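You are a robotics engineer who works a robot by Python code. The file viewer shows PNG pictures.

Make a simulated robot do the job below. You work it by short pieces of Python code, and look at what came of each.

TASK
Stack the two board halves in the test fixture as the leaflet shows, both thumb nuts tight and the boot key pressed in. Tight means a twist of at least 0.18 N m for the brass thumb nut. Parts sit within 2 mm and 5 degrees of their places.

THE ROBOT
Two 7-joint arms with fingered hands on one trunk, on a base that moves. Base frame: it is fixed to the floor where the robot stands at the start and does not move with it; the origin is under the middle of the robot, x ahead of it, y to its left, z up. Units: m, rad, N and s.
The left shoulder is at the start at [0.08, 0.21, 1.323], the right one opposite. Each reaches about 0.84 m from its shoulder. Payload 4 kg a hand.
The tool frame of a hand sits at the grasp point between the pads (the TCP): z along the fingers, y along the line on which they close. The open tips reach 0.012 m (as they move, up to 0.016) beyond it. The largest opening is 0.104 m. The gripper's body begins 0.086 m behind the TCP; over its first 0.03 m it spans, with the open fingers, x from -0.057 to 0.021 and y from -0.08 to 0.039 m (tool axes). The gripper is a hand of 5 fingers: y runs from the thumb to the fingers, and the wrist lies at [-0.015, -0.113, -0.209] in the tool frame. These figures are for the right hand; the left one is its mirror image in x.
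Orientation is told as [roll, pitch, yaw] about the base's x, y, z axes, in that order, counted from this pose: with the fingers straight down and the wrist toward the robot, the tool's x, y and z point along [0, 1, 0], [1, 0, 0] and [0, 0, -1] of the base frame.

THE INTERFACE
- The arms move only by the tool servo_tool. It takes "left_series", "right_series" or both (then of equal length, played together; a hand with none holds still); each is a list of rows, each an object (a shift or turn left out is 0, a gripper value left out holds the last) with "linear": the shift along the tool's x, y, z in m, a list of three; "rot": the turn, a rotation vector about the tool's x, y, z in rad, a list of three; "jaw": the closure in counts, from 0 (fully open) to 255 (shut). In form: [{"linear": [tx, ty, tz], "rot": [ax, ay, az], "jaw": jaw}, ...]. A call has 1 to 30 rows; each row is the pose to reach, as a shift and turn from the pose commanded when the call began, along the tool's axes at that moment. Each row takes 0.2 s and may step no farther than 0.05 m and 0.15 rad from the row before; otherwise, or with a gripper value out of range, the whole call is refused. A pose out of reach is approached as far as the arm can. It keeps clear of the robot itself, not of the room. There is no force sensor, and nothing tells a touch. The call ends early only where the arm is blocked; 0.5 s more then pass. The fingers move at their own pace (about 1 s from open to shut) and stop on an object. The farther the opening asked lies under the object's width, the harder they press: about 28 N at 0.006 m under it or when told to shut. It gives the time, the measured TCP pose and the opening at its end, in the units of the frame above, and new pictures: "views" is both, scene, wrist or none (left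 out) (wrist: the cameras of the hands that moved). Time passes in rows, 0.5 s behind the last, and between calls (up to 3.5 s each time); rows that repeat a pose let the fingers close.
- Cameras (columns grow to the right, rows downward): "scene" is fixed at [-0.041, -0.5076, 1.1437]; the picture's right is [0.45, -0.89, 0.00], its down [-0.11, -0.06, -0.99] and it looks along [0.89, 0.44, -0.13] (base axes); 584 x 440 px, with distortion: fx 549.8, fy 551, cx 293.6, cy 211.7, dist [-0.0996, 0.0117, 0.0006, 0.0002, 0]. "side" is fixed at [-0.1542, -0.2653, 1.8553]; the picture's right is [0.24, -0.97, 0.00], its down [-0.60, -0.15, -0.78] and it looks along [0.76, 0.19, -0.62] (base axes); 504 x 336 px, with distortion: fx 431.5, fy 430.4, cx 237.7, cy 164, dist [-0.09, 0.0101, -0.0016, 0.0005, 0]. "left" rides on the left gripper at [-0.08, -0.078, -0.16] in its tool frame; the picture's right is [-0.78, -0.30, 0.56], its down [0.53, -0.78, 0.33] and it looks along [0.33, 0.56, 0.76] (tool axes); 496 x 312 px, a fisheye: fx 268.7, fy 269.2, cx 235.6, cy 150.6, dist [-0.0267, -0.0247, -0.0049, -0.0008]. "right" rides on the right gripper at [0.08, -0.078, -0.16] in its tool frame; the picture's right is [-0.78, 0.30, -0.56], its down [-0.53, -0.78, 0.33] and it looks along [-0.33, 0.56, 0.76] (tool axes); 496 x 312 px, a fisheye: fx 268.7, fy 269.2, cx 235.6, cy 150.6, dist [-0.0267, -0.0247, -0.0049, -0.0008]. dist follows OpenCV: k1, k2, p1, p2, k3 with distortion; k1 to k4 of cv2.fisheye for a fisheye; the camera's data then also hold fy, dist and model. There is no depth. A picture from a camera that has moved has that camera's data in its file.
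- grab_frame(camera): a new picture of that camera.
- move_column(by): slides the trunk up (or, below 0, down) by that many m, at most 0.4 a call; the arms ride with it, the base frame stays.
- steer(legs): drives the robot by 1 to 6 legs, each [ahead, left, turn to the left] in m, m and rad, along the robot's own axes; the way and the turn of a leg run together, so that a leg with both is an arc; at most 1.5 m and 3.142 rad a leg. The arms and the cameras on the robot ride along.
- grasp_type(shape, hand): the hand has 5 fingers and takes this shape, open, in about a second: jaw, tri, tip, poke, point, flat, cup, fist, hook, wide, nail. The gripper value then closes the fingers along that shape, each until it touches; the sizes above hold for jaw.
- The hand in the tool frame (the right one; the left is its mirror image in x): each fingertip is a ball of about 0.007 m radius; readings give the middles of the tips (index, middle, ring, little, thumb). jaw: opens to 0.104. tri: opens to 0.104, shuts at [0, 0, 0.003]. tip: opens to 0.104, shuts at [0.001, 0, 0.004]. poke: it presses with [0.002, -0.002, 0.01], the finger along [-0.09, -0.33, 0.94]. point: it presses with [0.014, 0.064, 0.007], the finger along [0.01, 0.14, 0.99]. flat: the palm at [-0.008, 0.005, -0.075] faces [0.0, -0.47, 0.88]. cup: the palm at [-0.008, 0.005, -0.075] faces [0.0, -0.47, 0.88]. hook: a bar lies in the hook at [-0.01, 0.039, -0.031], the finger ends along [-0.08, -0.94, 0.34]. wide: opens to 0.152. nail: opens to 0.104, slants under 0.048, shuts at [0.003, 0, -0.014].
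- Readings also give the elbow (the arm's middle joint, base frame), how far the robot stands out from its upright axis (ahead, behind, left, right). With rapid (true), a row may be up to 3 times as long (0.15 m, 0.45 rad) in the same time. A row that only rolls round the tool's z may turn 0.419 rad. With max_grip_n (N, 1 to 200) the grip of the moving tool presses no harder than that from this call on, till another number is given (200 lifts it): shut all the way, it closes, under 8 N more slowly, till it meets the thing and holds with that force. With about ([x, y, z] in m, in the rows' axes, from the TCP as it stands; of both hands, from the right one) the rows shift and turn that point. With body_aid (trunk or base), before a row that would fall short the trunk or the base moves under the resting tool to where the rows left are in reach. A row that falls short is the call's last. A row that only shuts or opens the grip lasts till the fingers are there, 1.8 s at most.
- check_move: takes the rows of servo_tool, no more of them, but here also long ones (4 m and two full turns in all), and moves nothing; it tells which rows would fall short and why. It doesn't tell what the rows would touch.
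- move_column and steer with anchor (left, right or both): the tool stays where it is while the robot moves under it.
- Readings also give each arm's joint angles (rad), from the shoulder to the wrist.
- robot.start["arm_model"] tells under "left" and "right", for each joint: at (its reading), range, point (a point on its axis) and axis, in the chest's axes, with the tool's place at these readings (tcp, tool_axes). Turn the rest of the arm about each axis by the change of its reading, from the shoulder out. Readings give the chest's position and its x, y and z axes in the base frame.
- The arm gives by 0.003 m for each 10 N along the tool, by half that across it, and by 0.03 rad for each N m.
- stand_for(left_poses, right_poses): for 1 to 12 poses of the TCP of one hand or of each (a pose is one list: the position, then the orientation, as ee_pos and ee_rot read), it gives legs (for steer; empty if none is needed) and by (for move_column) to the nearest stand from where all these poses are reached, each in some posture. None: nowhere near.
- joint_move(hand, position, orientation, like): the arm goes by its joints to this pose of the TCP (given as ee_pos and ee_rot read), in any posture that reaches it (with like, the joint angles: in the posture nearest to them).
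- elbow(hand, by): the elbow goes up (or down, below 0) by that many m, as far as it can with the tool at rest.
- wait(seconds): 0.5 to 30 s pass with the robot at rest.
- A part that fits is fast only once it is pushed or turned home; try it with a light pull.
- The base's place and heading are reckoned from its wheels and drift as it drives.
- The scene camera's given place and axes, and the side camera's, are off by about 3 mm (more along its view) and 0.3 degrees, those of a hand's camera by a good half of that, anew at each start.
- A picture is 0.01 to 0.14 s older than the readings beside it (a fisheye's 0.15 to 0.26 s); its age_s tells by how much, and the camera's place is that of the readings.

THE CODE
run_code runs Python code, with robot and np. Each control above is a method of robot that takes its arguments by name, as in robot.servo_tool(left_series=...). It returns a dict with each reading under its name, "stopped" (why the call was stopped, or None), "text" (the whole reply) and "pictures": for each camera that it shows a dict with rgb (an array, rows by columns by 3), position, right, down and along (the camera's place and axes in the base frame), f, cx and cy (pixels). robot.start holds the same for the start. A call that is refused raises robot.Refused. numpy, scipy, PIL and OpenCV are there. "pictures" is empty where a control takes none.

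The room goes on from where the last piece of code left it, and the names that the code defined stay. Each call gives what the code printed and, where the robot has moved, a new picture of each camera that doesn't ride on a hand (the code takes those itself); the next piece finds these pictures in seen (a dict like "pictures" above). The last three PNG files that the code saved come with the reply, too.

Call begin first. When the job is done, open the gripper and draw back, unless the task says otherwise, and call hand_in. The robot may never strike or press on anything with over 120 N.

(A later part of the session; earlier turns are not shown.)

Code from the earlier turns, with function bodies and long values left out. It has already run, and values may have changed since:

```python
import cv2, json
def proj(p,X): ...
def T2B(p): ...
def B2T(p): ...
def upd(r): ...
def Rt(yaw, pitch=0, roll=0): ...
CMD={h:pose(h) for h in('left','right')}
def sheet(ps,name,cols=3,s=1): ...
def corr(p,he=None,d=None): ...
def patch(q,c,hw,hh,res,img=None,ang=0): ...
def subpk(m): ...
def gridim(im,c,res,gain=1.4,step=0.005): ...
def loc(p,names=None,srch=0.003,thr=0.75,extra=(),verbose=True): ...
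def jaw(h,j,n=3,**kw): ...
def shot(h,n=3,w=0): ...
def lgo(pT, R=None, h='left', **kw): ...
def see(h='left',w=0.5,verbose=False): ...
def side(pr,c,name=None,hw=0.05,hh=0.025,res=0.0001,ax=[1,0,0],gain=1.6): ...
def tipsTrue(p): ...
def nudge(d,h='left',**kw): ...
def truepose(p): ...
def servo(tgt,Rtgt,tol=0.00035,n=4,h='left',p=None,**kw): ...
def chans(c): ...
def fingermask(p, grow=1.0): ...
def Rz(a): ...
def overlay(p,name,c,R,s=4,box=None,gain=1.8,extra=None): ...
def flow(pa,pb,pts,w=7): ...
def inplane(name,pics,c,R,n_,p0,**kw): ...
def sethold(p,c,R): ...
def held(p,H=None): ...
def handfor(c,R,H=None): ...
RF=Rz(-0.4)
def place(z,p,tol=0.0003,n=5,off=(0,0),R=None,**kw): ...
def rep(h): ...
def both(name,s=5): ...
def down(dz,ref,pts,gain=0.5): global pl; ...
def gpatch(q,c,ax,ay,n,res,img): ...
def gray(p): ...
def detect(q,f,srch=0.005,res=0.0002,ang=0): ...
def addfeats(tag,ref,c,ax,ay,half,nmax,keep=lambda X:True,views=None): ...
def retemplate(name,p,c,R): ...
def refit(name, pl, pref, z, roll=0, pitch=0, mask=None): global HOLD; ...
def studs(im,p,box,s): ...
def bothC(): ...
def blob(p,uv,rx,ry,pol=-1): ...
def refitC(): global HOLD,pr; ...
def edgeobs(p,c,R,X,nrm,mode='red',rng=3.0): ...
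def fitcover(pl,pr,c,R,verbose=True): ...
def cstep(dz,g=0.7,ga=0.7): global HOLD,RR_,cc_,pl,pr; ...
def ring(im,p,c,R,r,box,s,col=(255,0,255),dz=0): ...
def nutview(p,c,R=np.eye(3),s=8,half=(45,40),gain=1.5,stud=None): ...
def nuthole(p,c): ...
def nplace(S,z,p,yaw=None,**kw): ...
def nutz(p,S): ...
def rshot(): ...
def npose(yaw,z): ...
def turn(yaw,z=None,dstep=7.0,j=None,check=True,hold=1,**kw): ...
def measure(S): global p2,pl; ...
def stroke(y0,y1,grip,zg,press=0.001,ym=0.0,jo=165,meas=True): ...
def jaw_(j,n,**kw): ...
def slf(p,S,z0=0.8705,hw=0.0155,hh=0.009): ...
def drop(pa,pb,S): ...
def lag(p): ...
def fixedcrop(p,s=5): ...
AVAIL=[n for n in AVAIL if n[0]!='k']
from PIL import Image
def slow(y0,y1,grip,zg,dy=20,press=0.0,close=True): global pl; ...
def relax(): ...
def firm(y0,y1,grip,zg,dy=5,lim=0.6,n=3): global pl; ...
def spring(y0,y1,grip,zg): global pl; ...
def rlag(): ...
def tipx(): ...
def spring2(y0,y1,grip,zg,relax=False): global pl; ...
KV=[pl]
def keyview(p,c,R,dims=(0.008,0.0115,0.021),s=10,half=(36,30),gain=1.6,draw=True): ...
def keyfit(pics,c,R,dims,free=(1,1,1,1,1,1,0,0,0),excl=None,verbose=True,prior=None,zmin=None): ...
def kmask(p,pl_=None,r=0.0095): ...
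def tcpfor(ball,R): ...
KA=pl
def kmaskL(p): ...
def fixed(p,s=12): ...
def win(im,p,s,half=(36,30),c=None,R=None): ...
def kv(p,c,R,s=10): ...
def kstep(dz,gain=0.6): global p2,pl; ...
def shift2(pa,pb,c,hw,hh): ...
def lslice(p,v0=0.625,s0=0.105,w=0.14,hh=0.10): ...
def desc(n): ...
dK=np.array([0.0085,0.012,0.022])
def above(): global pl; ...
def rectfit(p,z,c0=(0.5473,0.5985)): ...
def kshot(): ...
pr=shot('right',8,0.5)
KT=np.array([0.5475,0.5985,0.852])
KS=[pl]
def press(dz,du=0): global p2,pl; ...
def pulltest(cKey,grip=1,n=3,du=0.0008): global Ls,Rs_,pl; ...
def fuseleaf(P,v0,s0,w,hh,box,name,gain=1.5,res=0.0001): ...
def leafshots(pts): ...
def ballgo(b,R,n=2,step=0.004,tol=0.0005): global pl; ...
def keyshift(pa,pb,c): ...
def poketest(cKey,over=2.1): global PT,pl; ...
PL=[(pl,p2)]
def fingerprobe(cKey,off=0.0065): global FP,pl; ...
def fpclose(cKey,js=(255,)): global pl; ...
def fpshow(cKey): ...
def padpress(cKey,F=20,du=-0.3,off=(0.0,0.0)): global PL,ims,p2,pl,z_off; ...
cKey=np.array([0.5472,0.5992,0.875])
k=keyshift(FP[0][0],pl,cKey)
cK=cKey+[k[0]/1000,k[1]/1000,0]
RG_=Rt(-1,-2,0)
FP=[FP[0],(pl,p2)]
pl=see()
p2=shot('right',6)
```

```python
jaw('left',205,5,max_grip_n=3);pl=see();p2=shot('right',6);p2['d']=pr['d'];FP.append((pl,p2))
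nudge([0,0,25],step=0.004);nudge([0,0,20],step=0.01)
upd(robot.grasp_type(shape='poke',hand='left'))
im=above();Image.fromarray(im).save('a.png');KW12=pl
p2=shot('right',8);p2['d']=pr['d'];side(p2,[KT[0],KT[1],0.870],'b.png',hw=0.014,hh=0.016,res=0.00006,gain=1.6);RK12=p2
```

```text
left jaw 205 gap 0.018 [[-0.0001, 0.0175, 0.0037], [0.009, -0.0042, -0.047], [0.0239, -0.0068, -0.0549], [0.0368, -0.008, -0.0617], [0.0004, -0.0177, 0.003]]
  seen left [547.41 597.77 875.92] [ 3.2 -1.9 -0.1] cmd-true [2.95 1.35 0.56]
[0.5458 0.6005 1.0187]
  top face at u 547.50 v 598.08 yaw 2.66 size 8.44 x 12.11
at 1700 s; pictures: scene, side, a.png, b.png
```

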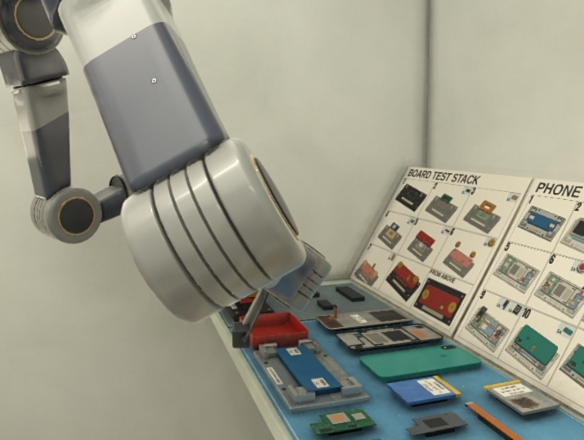

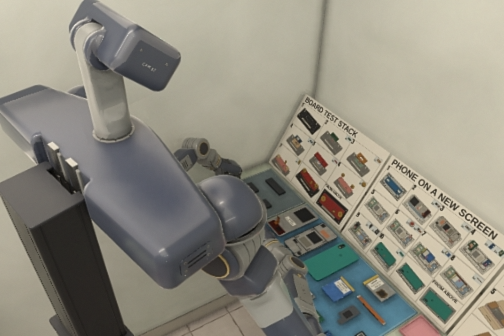

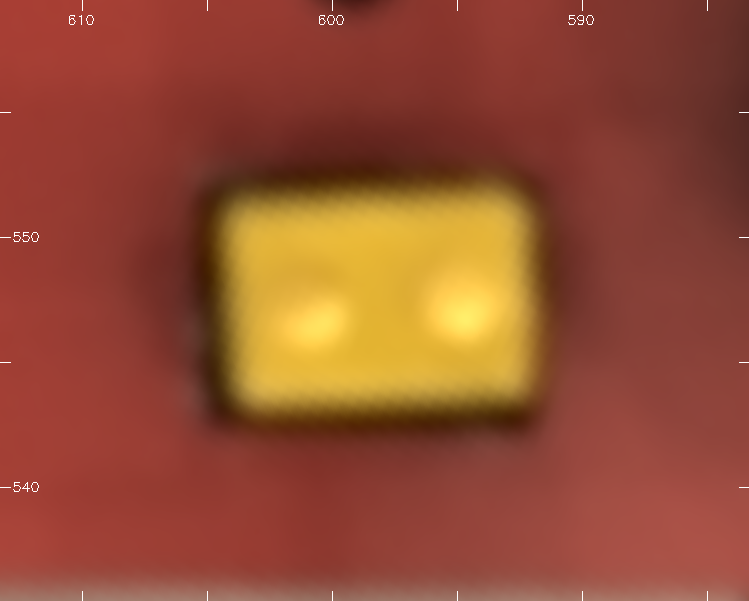

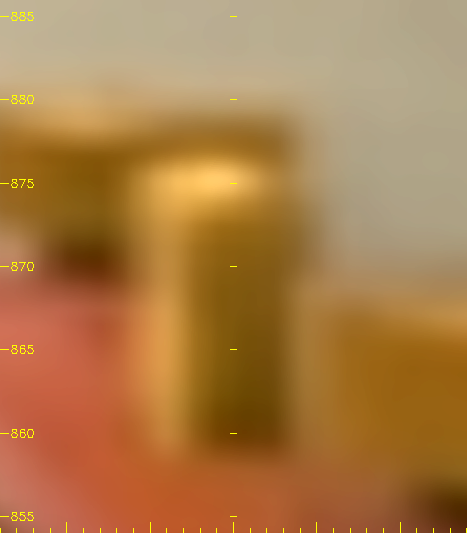

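```python
cKey=np.array([0.5475,0.5981,0.875])
padpress(cKey,F=18,off=(-0.0003,0.0006))
sheet([keyview(p,cKey,RF,dK,gain=2.2,s=6,half=(32,30)) for p,q in PL],'c.png',5,1)
im=above();Image.fromarray(im).save('a.png');KW13=pl
```

```text
seen left [553.35 604.76 914.03] [  0.1 -20.1   4.6] cmd-true [1.65 0.24 0.97]
  seen left [545.04 600.25 896.14] [ -0.1 -20.1   5.1] cmd-true [2.26 0.62 0.65]
  seen left [545.6 600.4 896.4] [ -0.  -20.1   5.1] cmd-true [2.3  0.85 0.08]
  seen left [545.66 600.36 896.31] [ -0.  -20.1   5.1] cmd-true [2.24 0.89 0.16]
  seen left [545.28 600.7  887.68] [  0.1 -19.5   4.7] cmd-true [2.6  0.82 0.8 ]
  seen left [545.13 600.15 888.69] [  0. -20.   5.] cmd-true [3.11 1.3  0.43]
  seen left [546.38 601.05 888.13] [  0. -20.   5.] cmd-true [2.37 0.89 0.61]
ball [ 0.44  1.02 10.31]
cmd 886.7 tcp [545.8 601.  886.2] tip [547.2 599.3 883.6] give 0.0 mm ~ 0 N [-0.002, 0.0004, 0.0027] chest [0.0011, -0.0009, 1.0]
cmd 884.7 tcp [546.8 601.4 884.2] tip [549.  599.1 882.3] give 0.0 mm ~ 0 N [-0.0025, 0.0015, 0.0023] chest [0.0008, -0.0008, 1.0]
cmd 883.2 tcp [546.  601.  883.5] tip [548.3 599.2 881. ] give 0.9 mm ~ 3 N [-0.002, 0.0013, 0.003] chest [0.0008, -0.0008, 1.0]
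cmd 881.7 tcp [546.5 601.2 883.2] tip [546.4 599.8 879.8] give 2.0 mm ~ 7 N [-0.0017, -0.0013, 0.003] chest [0.0006, -0.0009, 1.0]
cmd 880.2 tcp [545.9 601.2 882.9] tip [548.1 599.7 880.4] give 3.3 mm ~ 11 N [-0.0018, 0.0012, 0.003] chest [0.0005, -0.0009, 1.0]
cmd 878.7 tcp [546.2 601.1 882.8] tip [546.2 599.3 879.2] give 4.6 mm ~ 15 N [-0.002, -0.0012, 0.0032] chest [0.0004, -0.0008, 1.0]
cmd 877.2 tcp [545.6 601.  882.4] tip [546.5 599.5 879.2] give 5.8 mm ~ 19 N [-0.0018, -0.0003, 0.0032] chest [0.0003, -0.0009, 1.0]
[0.5461 0.5988 1.0174]
  top face at u 547.31 v 598.55 yaw 2.72 size 8.46 x 12.15
at 1728 s; pictures: scene, side, b.png, c.png, a.png
```

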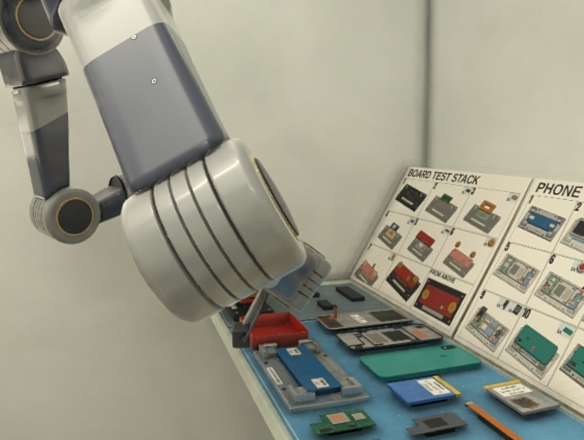

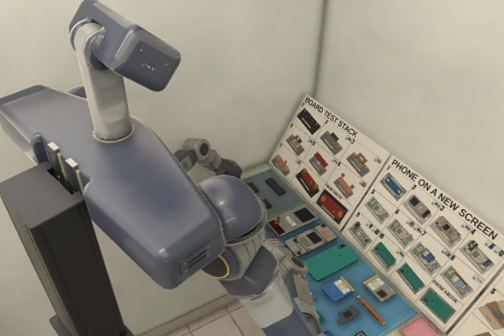

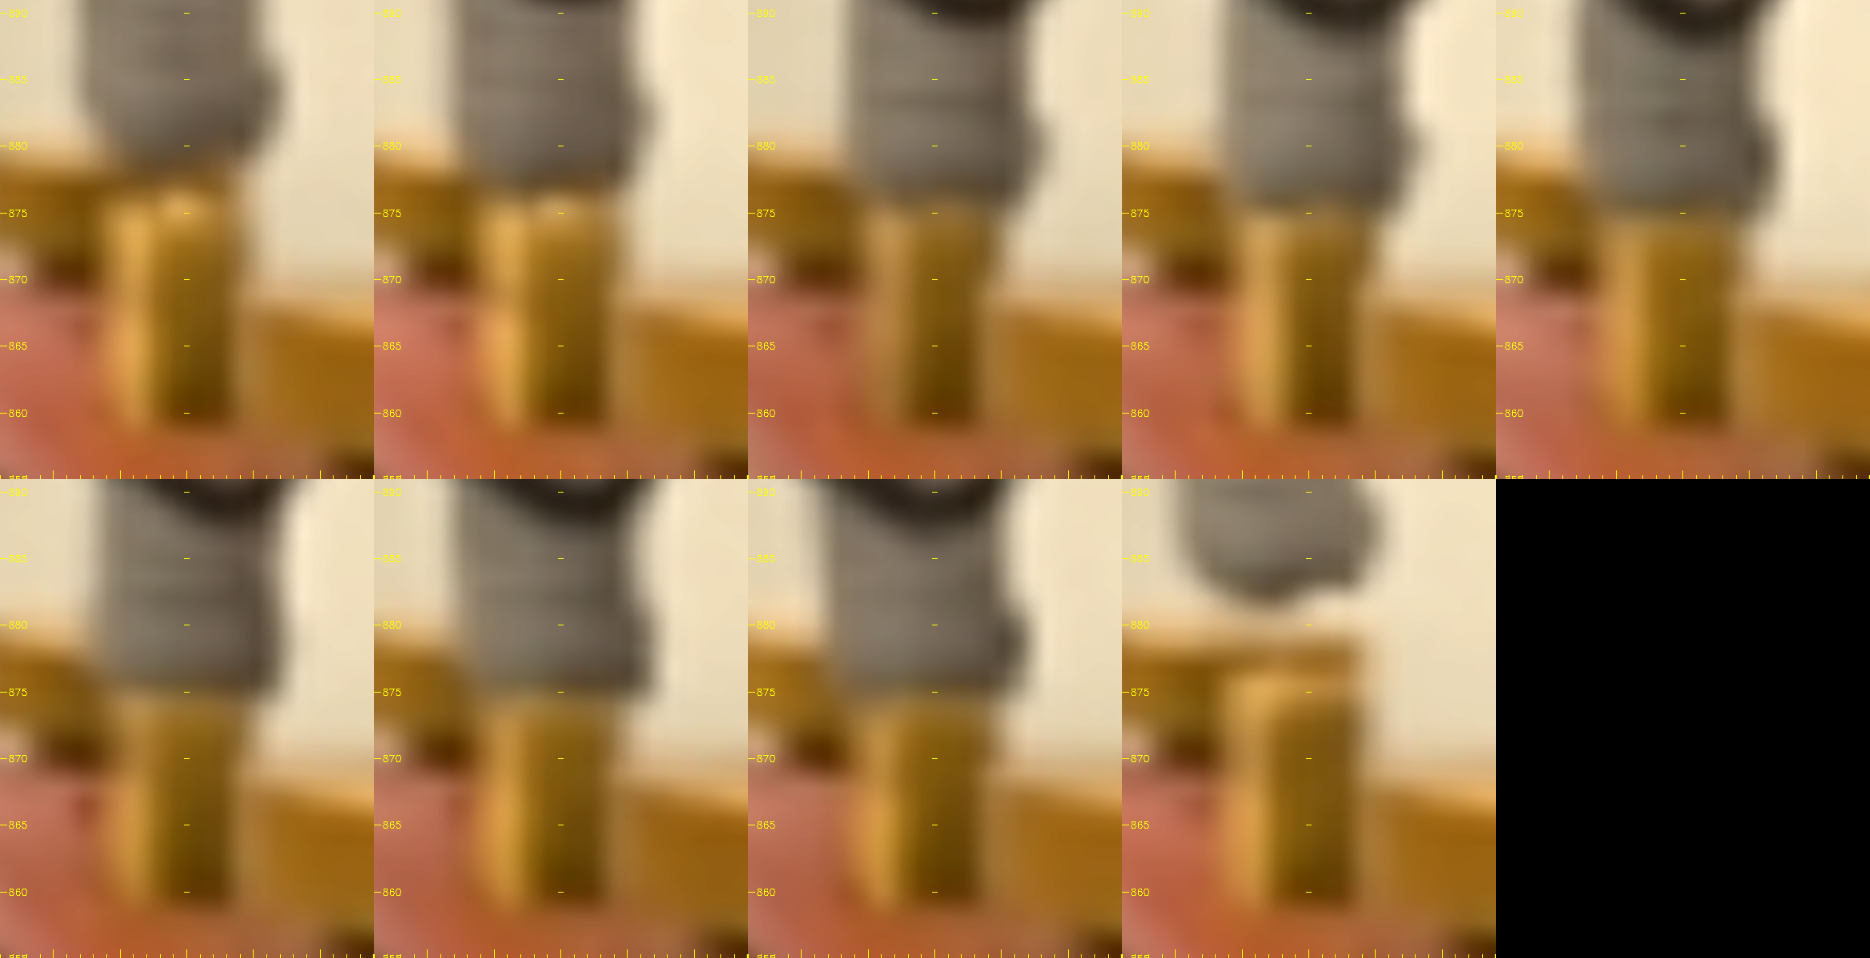

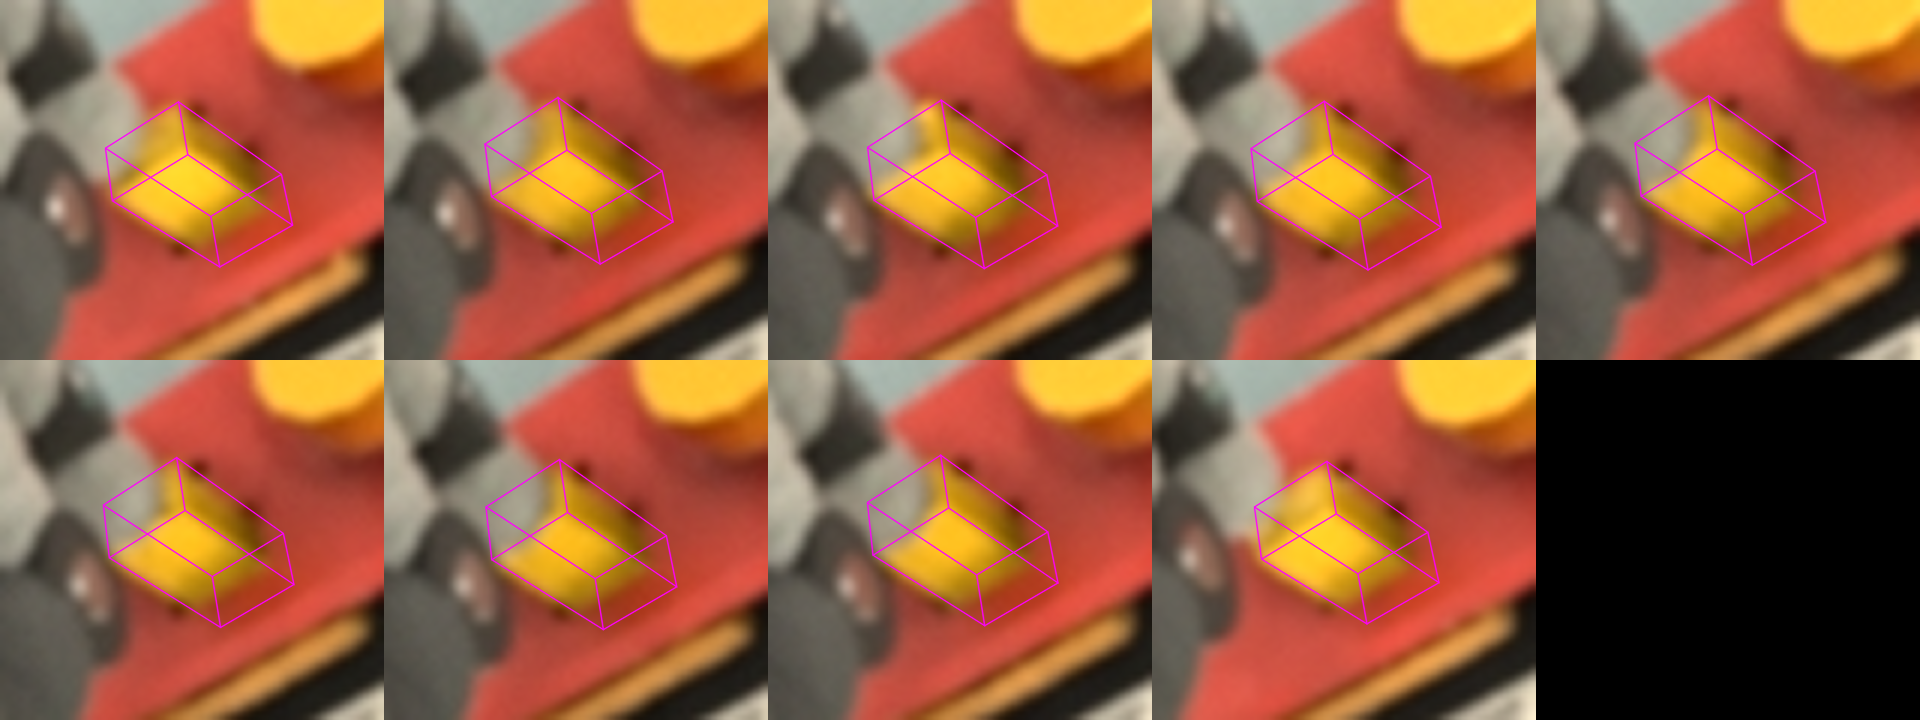

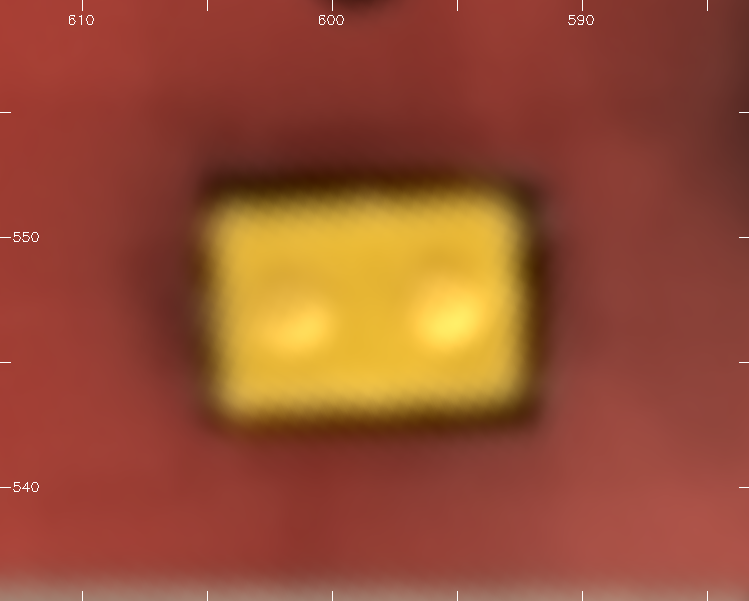

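```python
def crop(p,c,half=40,s=7,gain=1.8):
    uv=proj(corr(p) if 'd' in p else p,T2B(np.array([c])))[0];im=p['rgbf'] if 'rgbf' in p else p['rgb']
    M=np.float32([[s,0,(half-uv[0])*s],[0,s,(half-uv[1])*s]])
    return np.clip(cv2.warpAffine(im.astype(np.float32),M,(2*half*s,2*half*s),flags=cv2.INTER_CUBIC)*gain,0,255).astype(np.uint8)
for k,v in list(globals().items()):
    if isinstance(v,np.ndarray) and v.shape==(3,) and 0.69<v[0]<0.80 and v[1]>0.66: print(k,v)
print([ (type(x), (np.round(B2T(np.array(x['position'])),3) if isinstance(x,dict) else [np.round(B2T(np.array(y['position'])),3) if isinstance(y,dict) else y for y in x])) for x in KS+KV])
Image.fromarray(np.clip(KA['rgb'].astype(float)*1.3,0,255).astype(np.uint8)).resize((1984,1248),Image.BICUBIC).save('a.png')
Image.open('top.png').save('b.png')
```

```text
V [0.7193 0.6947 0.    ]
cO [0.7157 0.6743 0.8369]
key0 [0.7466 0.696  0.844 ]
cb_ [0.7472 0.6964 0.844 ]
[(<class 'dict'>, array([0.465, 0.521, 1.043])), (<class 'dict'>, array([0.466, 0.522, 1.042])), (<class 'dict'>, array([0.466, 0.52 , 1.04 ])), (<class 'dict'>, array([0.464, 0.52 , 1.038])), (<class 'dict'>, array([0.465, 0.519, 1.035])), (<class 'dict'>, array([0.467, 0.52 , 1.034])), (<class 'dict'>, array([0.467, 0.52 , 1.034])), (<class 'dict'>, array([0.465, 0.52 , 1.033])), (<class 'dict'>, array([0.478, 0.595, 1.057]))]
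at 1728 s; pictures: a.png, b.png
```

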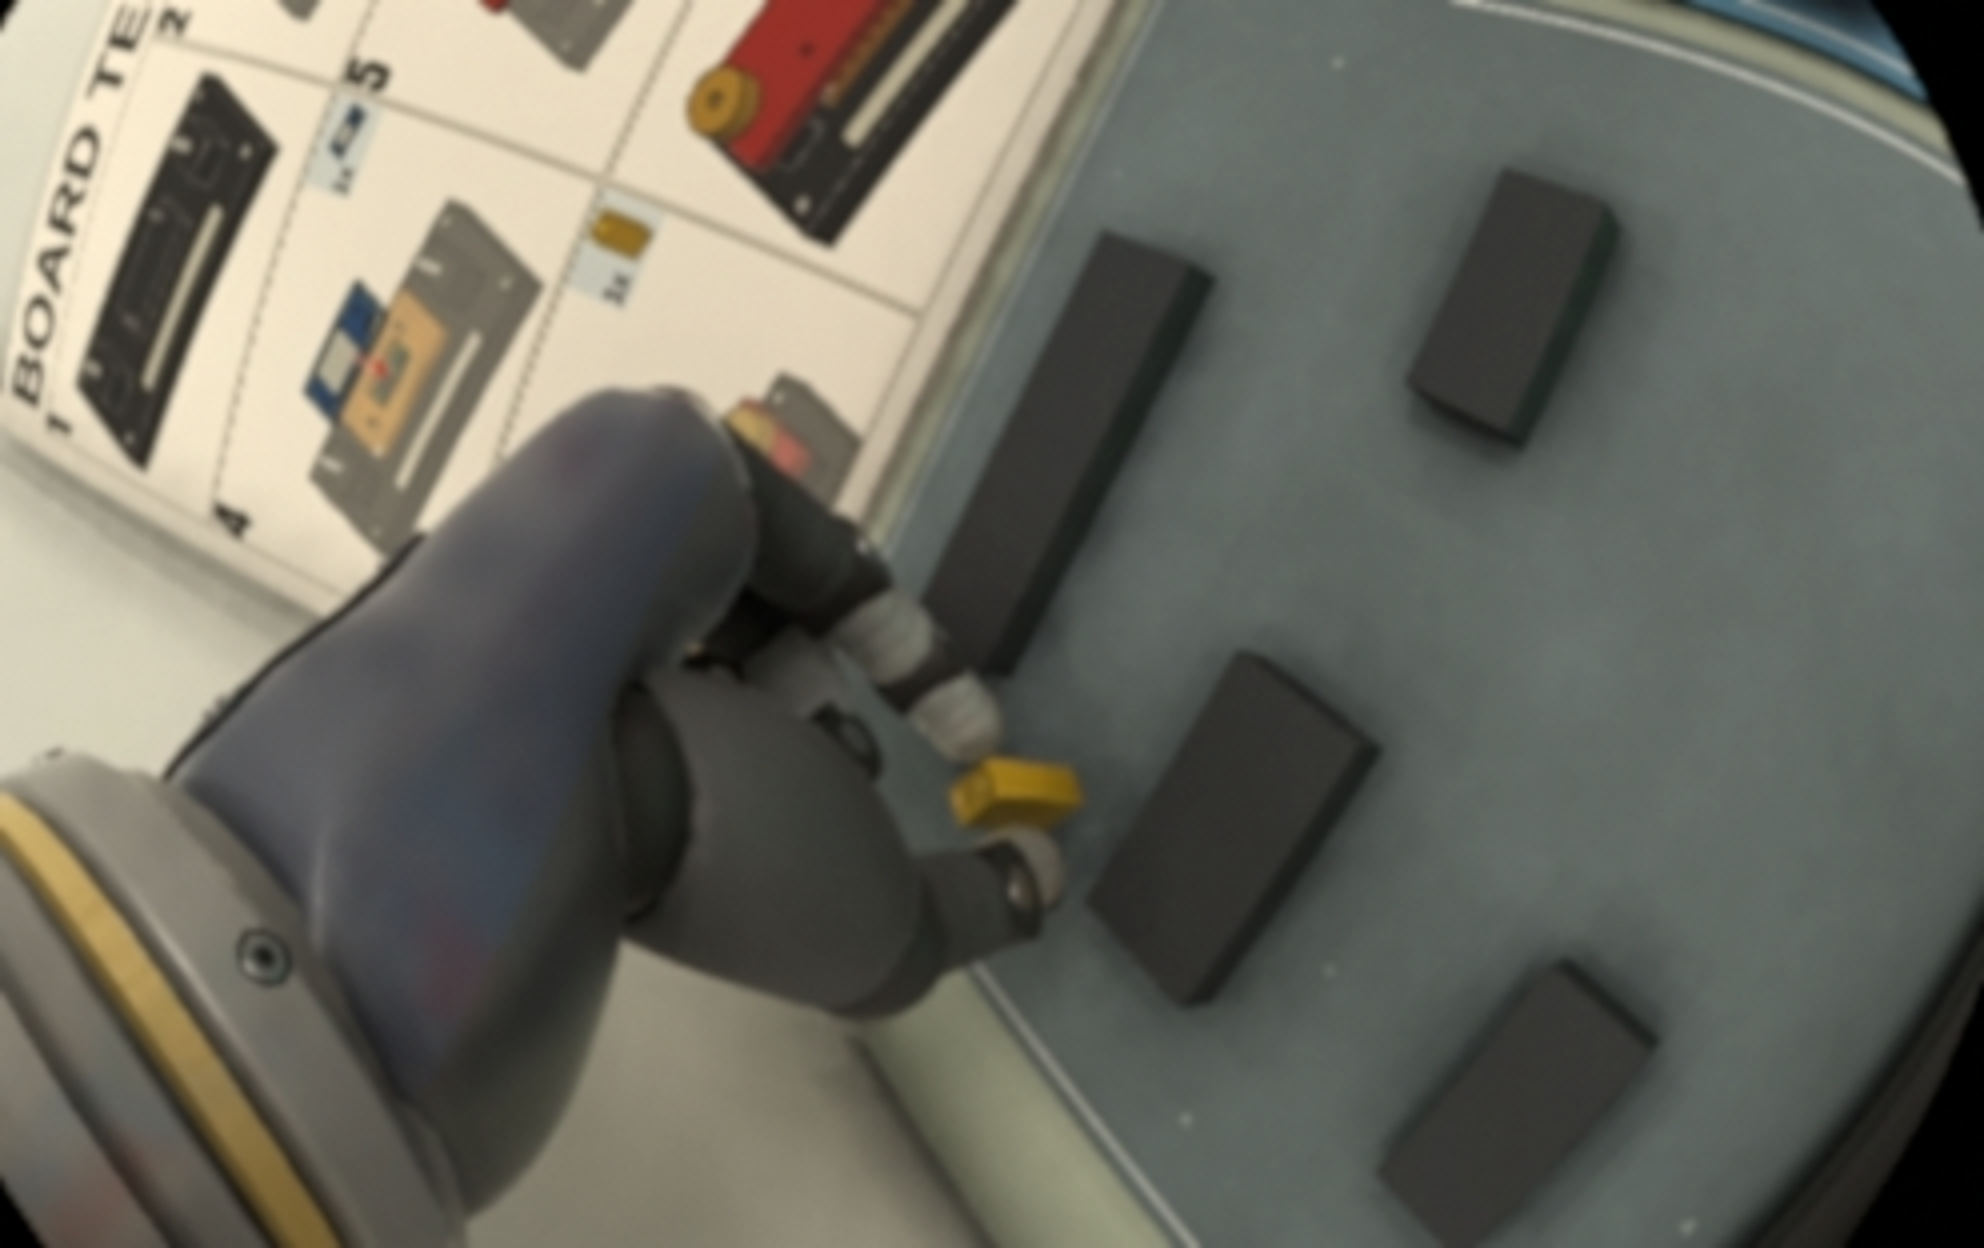

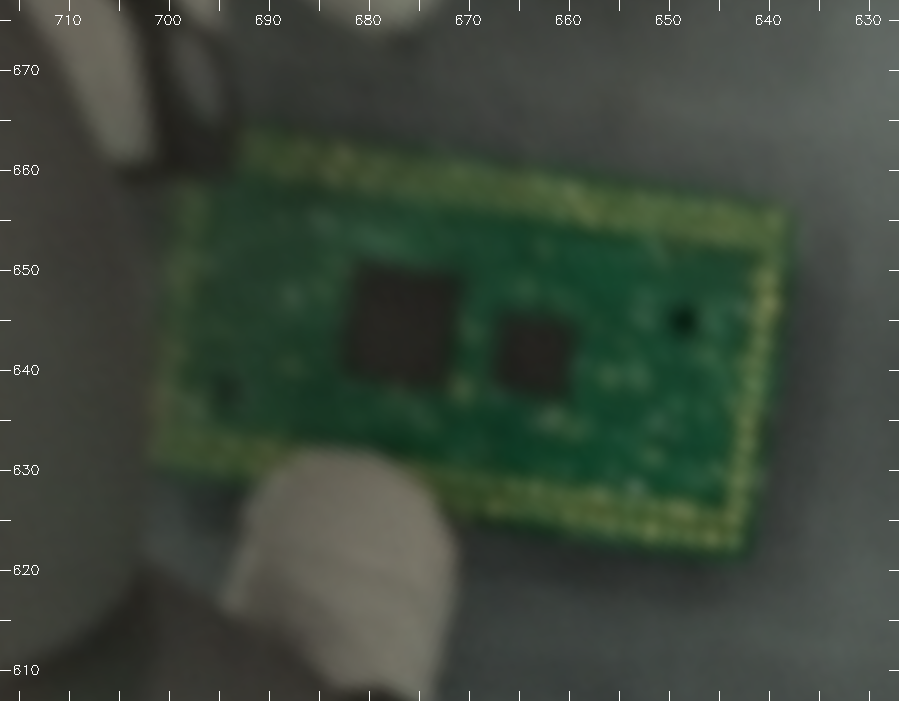

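```python
p2=shot('right',8);p2['d']=pr['d'];RK13=p2
print('key top',shift2(RK12,RK13,[0.5475,0.5985,0.874],0.006,0.003),'left nut top',shift2(RK12,RK13,[0.536,0.5985,0.878],0.006,0.003),'right nut',shift2(RK12,RK13,[0.565,0.5985,0.865],0.008,0.005))
cKey=np.array([0.5473,0.59855,0.875])
fingerprobe(cKey)
fpclose(cKey,(196,204,212,220));fpshow(cKey)
jaw('left',190,5,max_grip_n=1);pl=shot('left',5,0.5);loc(pl,AVAIL,verbose=False,srch=0.004);print('after',keyshift(FP[0][0],pl,cKey).round(2))
```

```text
key top (np.float64(-0.85), np.float64(0.07), 0.907) left nut top (np.float64(-0.1), np.float64(0.2), 0.997) right nut (np.float64(-0.28), np.float64(0.03), 0.998)
left jaw 180 gap 0.0284 [[-0.0004, 0.0222, 0.0039], [0.0091, -0.0036, -0.0469], [0.0247, -0.0067, -0.0549], [0.0372, -0.0076, -0.0628], [0.0001, -0.0242, 0.0029]]
  seen left [546.92 604.21 934.41] [-0.8 -2.  -0.4] cmd-true [3.08 0.79 0.59]
  seen left [541.45 598.17 893.49] [-1.3 -2.1  0.1] cmd-true [2.61 1.37 1.61]
  seen left [541.45 599.54 895.28] [-0.8 -2.   0.1] cmd-true [2.14 0.58 0.84]
tips [[16.5, 0.3, 17.2], [-11.0, 10.1, 67.0], [-29.9, 1.4, 16.5]]
  seen left [540.3  597.62 875.46] [-0.8 -2.   0.1] cmd-true [2.83 1.7  0.89]
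  seen left [541.47 599.65 875.48] [-1.3 -2.   0. ] cmd-true [2.34 0.8  0.92]
tips [[16.5, 0.1, -2.7], [-10.8, 10.2, 47.2], [-29.9, 1.7, -3.3]]
left jaw 196 gap 0.0267 [[-0.0011, 0.0191, 0.0043], [0.0084, -0.0045, -0.0492], [0.0254, -0.0064, -0.0567], [0.0361, -0.0075, -0.0631], [0.0006, -0.0215, 0.0025]]
196 index gap 2.2 tips [[13.4, -0.5, -3.2], [-11.8, 9.5, 49.4], [-27.1, 2.1, -2.8]] key [0.09 0.09 1.  ]
left jaw 204 gap 0.0221 [[0.0002, 0.0171, 0.0046], [0.008, -0.0033, -0.047], [0.0251, -0.0068, -0.0557], [0.0362, -0.0085, -0.0613], [0.0, -0.0187, 0.0028]]
204 index gap 0.2 tips [[11.5, 0.9, -3.6], [-10.5, 9.1, 47.3], [-24.4, 1.5, -3.0]] key [-0.07  0.07  1.  ]
left jaw 212 gap 0.0181 [[0.0011, 0.0163, 0.0041], [0.0095, -0.0043, -0.0477], [0.0247, -0.007, -0.0547], [0.0359, -0.0075, -0.0613], [0.0003, -0.0161, 0.0025]]
212 index gap -0.5 tips [[10.8, 1.8, -3.0], [-10.7, 10.4, 46.8], [-21.7, 1.8, -2.5]] key [0.02 0.19 0.99]
left jaw 220 gap 0.0171 [[-0.0005, 0.0137, 0.0033], [0.0091, -0.0042, -0.047], [0.0247, -0.007, -0.0547], [0.0368, -0.0077, -0.062], [0.0003, -0.0161, 0.0025]]
220 index gap -3.2 tips [[8.0, 0.2, -2.4], [-11.4, 10.2, 47.3], [-21.8, 1.7, -2.6]] key [-3.07 -0.09  0.93]
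left jaw 190 gap 0.0296 [[-0.0014, 0.0213, 0.0038], [0.0097, -0.0028, -0.0466], [0.0247, -0.007, -0.0547], [0.0368, -0.0077, -0.062], [-0.0004, -0.0203, 0.0027]]
after [0.39 0.13 0.99]
at 1753 s; pictures: scene, side, a.png
```

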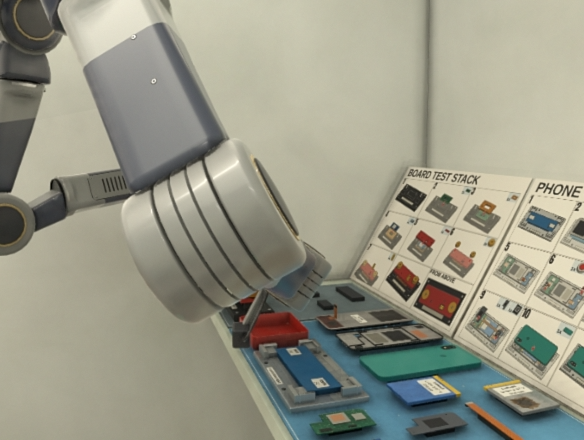

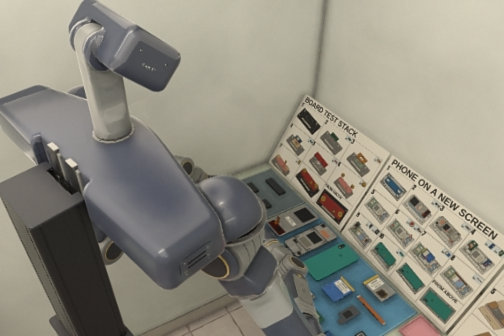

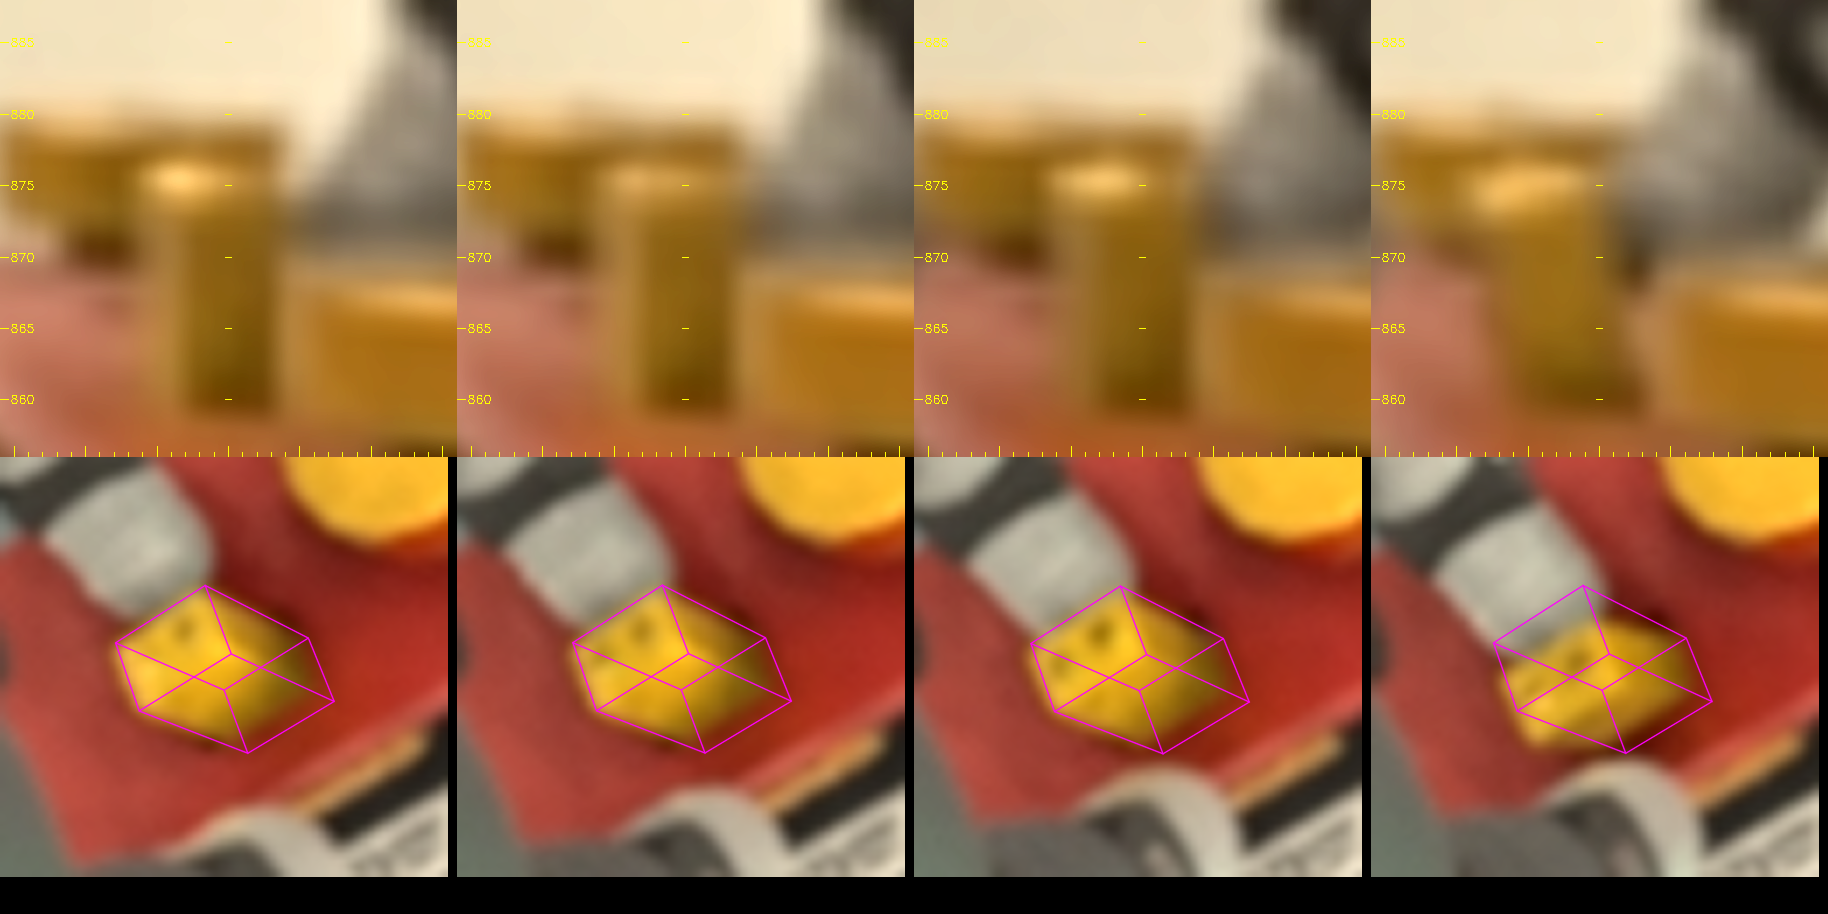

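```python
def keyshift(pa,pb,c,m=60):
    res=0.0001;a=patch(corr(pa),c+[-0.0015,0,0],0.0085,0.0045,res);b=patch(corr(pb),c+[-0.0015,0,0],0.0085+m*res,0.0045+m*res,res)
    f=lambda i:(i[...,1]-i[...,2]).astype(np.float32)
    A=f(a);B_=f(b);x,y,s=subpk(cv2.matchTemplate(B_,A,cv2.TM_CCOEFF_NORMED));return np.array([-(y-(B_.shape[0]-A.shape[0])/2)*.1,-(x-(B_.shape[1]-A.shape[1])/2)*.1,s])
def fingershift(pa,pb,c):
    res=0.0001;cc=c+[0.0185,0.000,0.003];m=90
    f=lambda i:(i[...,2]).astype(np.float32)
    A=f(patch(corr(pa),cc,0.010,0.005,res));B_=f(patch(corr(pb),cc,0.010+0.004,0.005+m*res,res))
    x,y,s=subpk(cv2.matchTemplate(B_,A,cv2.TM_CCOEFF_NORMED));return np.array([-(y-(B_.shape[0]-A.shape[0])/2)*.1,-(x-(B_.shape[1]-A.shape[1])/2)*.1,s])
def fpreport(FP,js):
    for j,(p,q) in zip(js,FP): print(j,'finger',fingershift(FP[2][0],p,cKey).round(2),'key',keyshift(FP[0][0],p,cKey).round(2))
FP3=FP;print('pressed');fpreport(FP3,(180,196,204,212,220))
jaw('left',180,5,max_grip_n=1);pl=shot('left',5,0.5);loc(pl,AVAIL,verbose=False,srch=0.004);p2=shot('right',6);p2['d']=pr['d'];FP=[(pl,p2)]
import io,contextlib
with contextlib.redirect_stdout(io.StringIO()): fpclose(cKey,(196,204,212,220))
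FP4=FP;print('loose');fpreport(FP4,(180,196,204,212,220));fpshow(cKey)
jaw('left',190,5,max_grip_n=1);pl=shot('left',5,0.5);loc(pl,AVAIL,verbose=False,srch=0.004);print('after',keyshift(FP[0][0],pl,cKey).round(2))
```

```text
pressed
180 finger [ 3.33 -0.43  0.92] key [-0.  0.  1.]
196 finger [ 1.69 -0.21  0.97] key [ 0.19 -0.01  1.  ]
204 finger [-0.  0.  1.] key [ 0.03 -0.03  1.  ]
212 finger [-1.29 -0.09  0.98] key [0.12 0.09 0.99]
220 finger [-2.74  0.15  0.93] key [-2.97 -0.19  0.93]
left jaw 180 gap 0.0323 [[0.0006, 0.0222, 0.0032], [0.0097, -0.0028, -0.0466], [0.0247, -0.007, -0.0547], [0.0368, -0.0077, -0.062], [0.0, -0.0228, 0.0034]]
loose
180 finger [3.29 0.69 0.93] key [-0.  0.  1.]
196 finger [0.12 0.02 1.  ] key [ 0.12 -0.12  1.  ]
204 finger [-0.  0.  1.] key [ 0.12 -0.13  1.  ]
212 finger [-3.63  0.06  0.93] key [-1.16 -0.23  0.96]
220 finger [-5.86 -0.18  0.91] key [-3.21 -0.11  0.93]
left jaw 190 gap 0.027 [[-0.0004, 0.0201, 0.004], [0.0092, -0.0045, -0.0473], [0.0252, -0.0071, -0.0546], [0.0367, -0.008, -0.0628], [0.0002, -0.0205, 0.0038]]
after [-0.05 -0.18  0.99]
at 1771 s; pictures: scene, side, a.png
```

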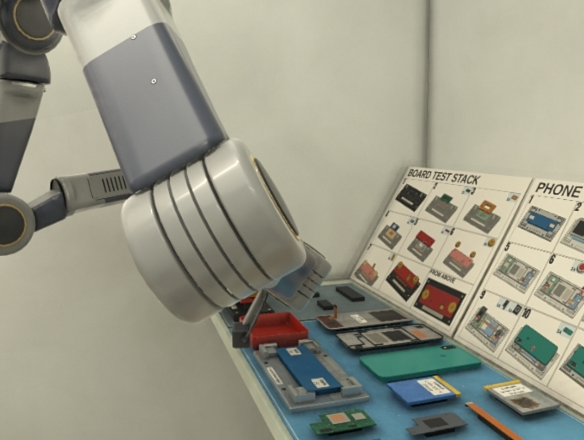

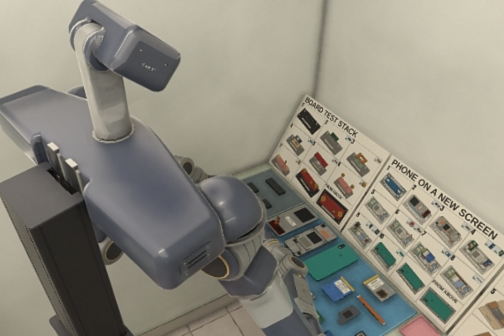

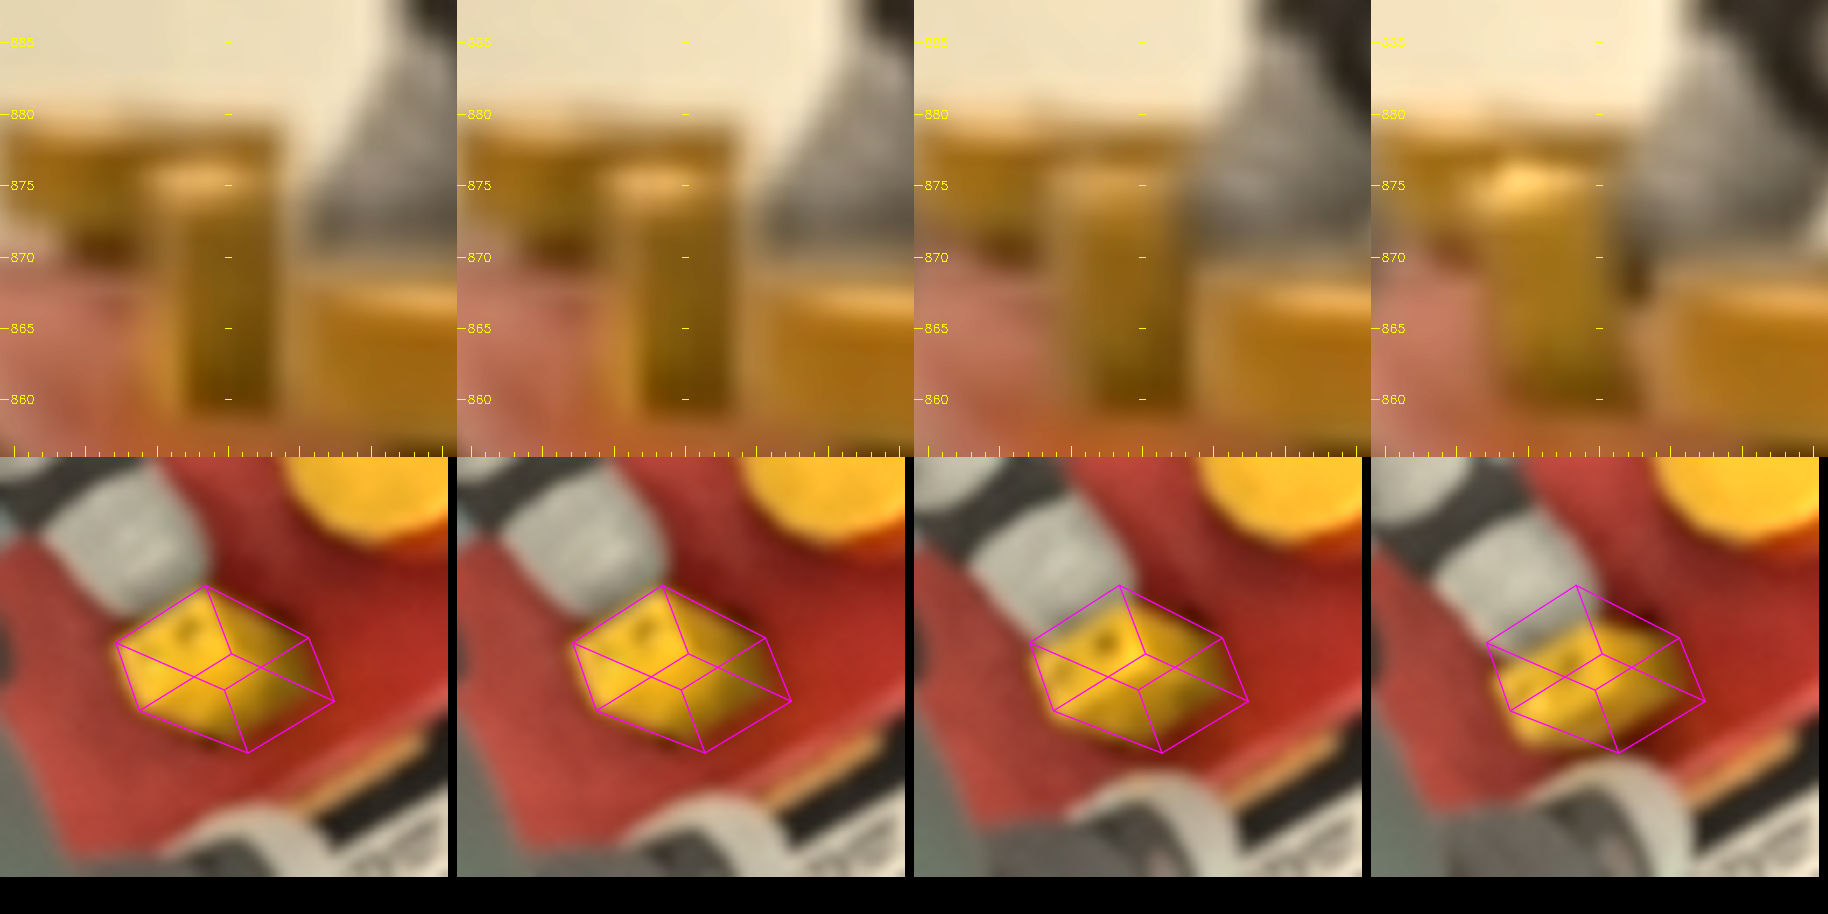

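```python
res=0.00005;cc=np.array([0.556,0.5985,0.873])
P=[FP3[2][0],FP3[3][0],FP3[4][0],FP4[2][0],FP4[3][0],FP4[4][0]]
I=[patch(corr(p),cc,0.016,0.019,res) for p in P]
sheet([gridim(i,cc,res,gain=1.9) for i in I],'a.png',3,1)
def tm(A,B_,box,m=90,ch=2):
    x0,y0,x1,y1=box;x,y,s=subpk(cv2.matchTemplate(B_[y0-m:y1+m,x0-40:x1+40,ch].astype(np.float32),A[y0:y1,x0:x1,ch].astype(np.float32),cv2.TM_CCOEFF_NORMED));return np.round([-(y-m)*res*1000,-(x-40)*res*1000,s],2)
print(I[0].shape)
for nm,i in zip(['p204','p212','p220','l204','l212','l220'],I): print(nm,tm(I[1],i,(130,95,480,330)))
```

```text
(761, 641, 3)
p204 [1.4  0.26 0.99]
p212 [ 0. -0.  1.]
p220 [-1.61  0.23  1.  ]
l204 [3.27 0.25 0.95]
l212 [-0.4   0.11  1.  ]
l220 [-2.54 -0.21  1.  ]
at 1771 s; pictures: a.png
```

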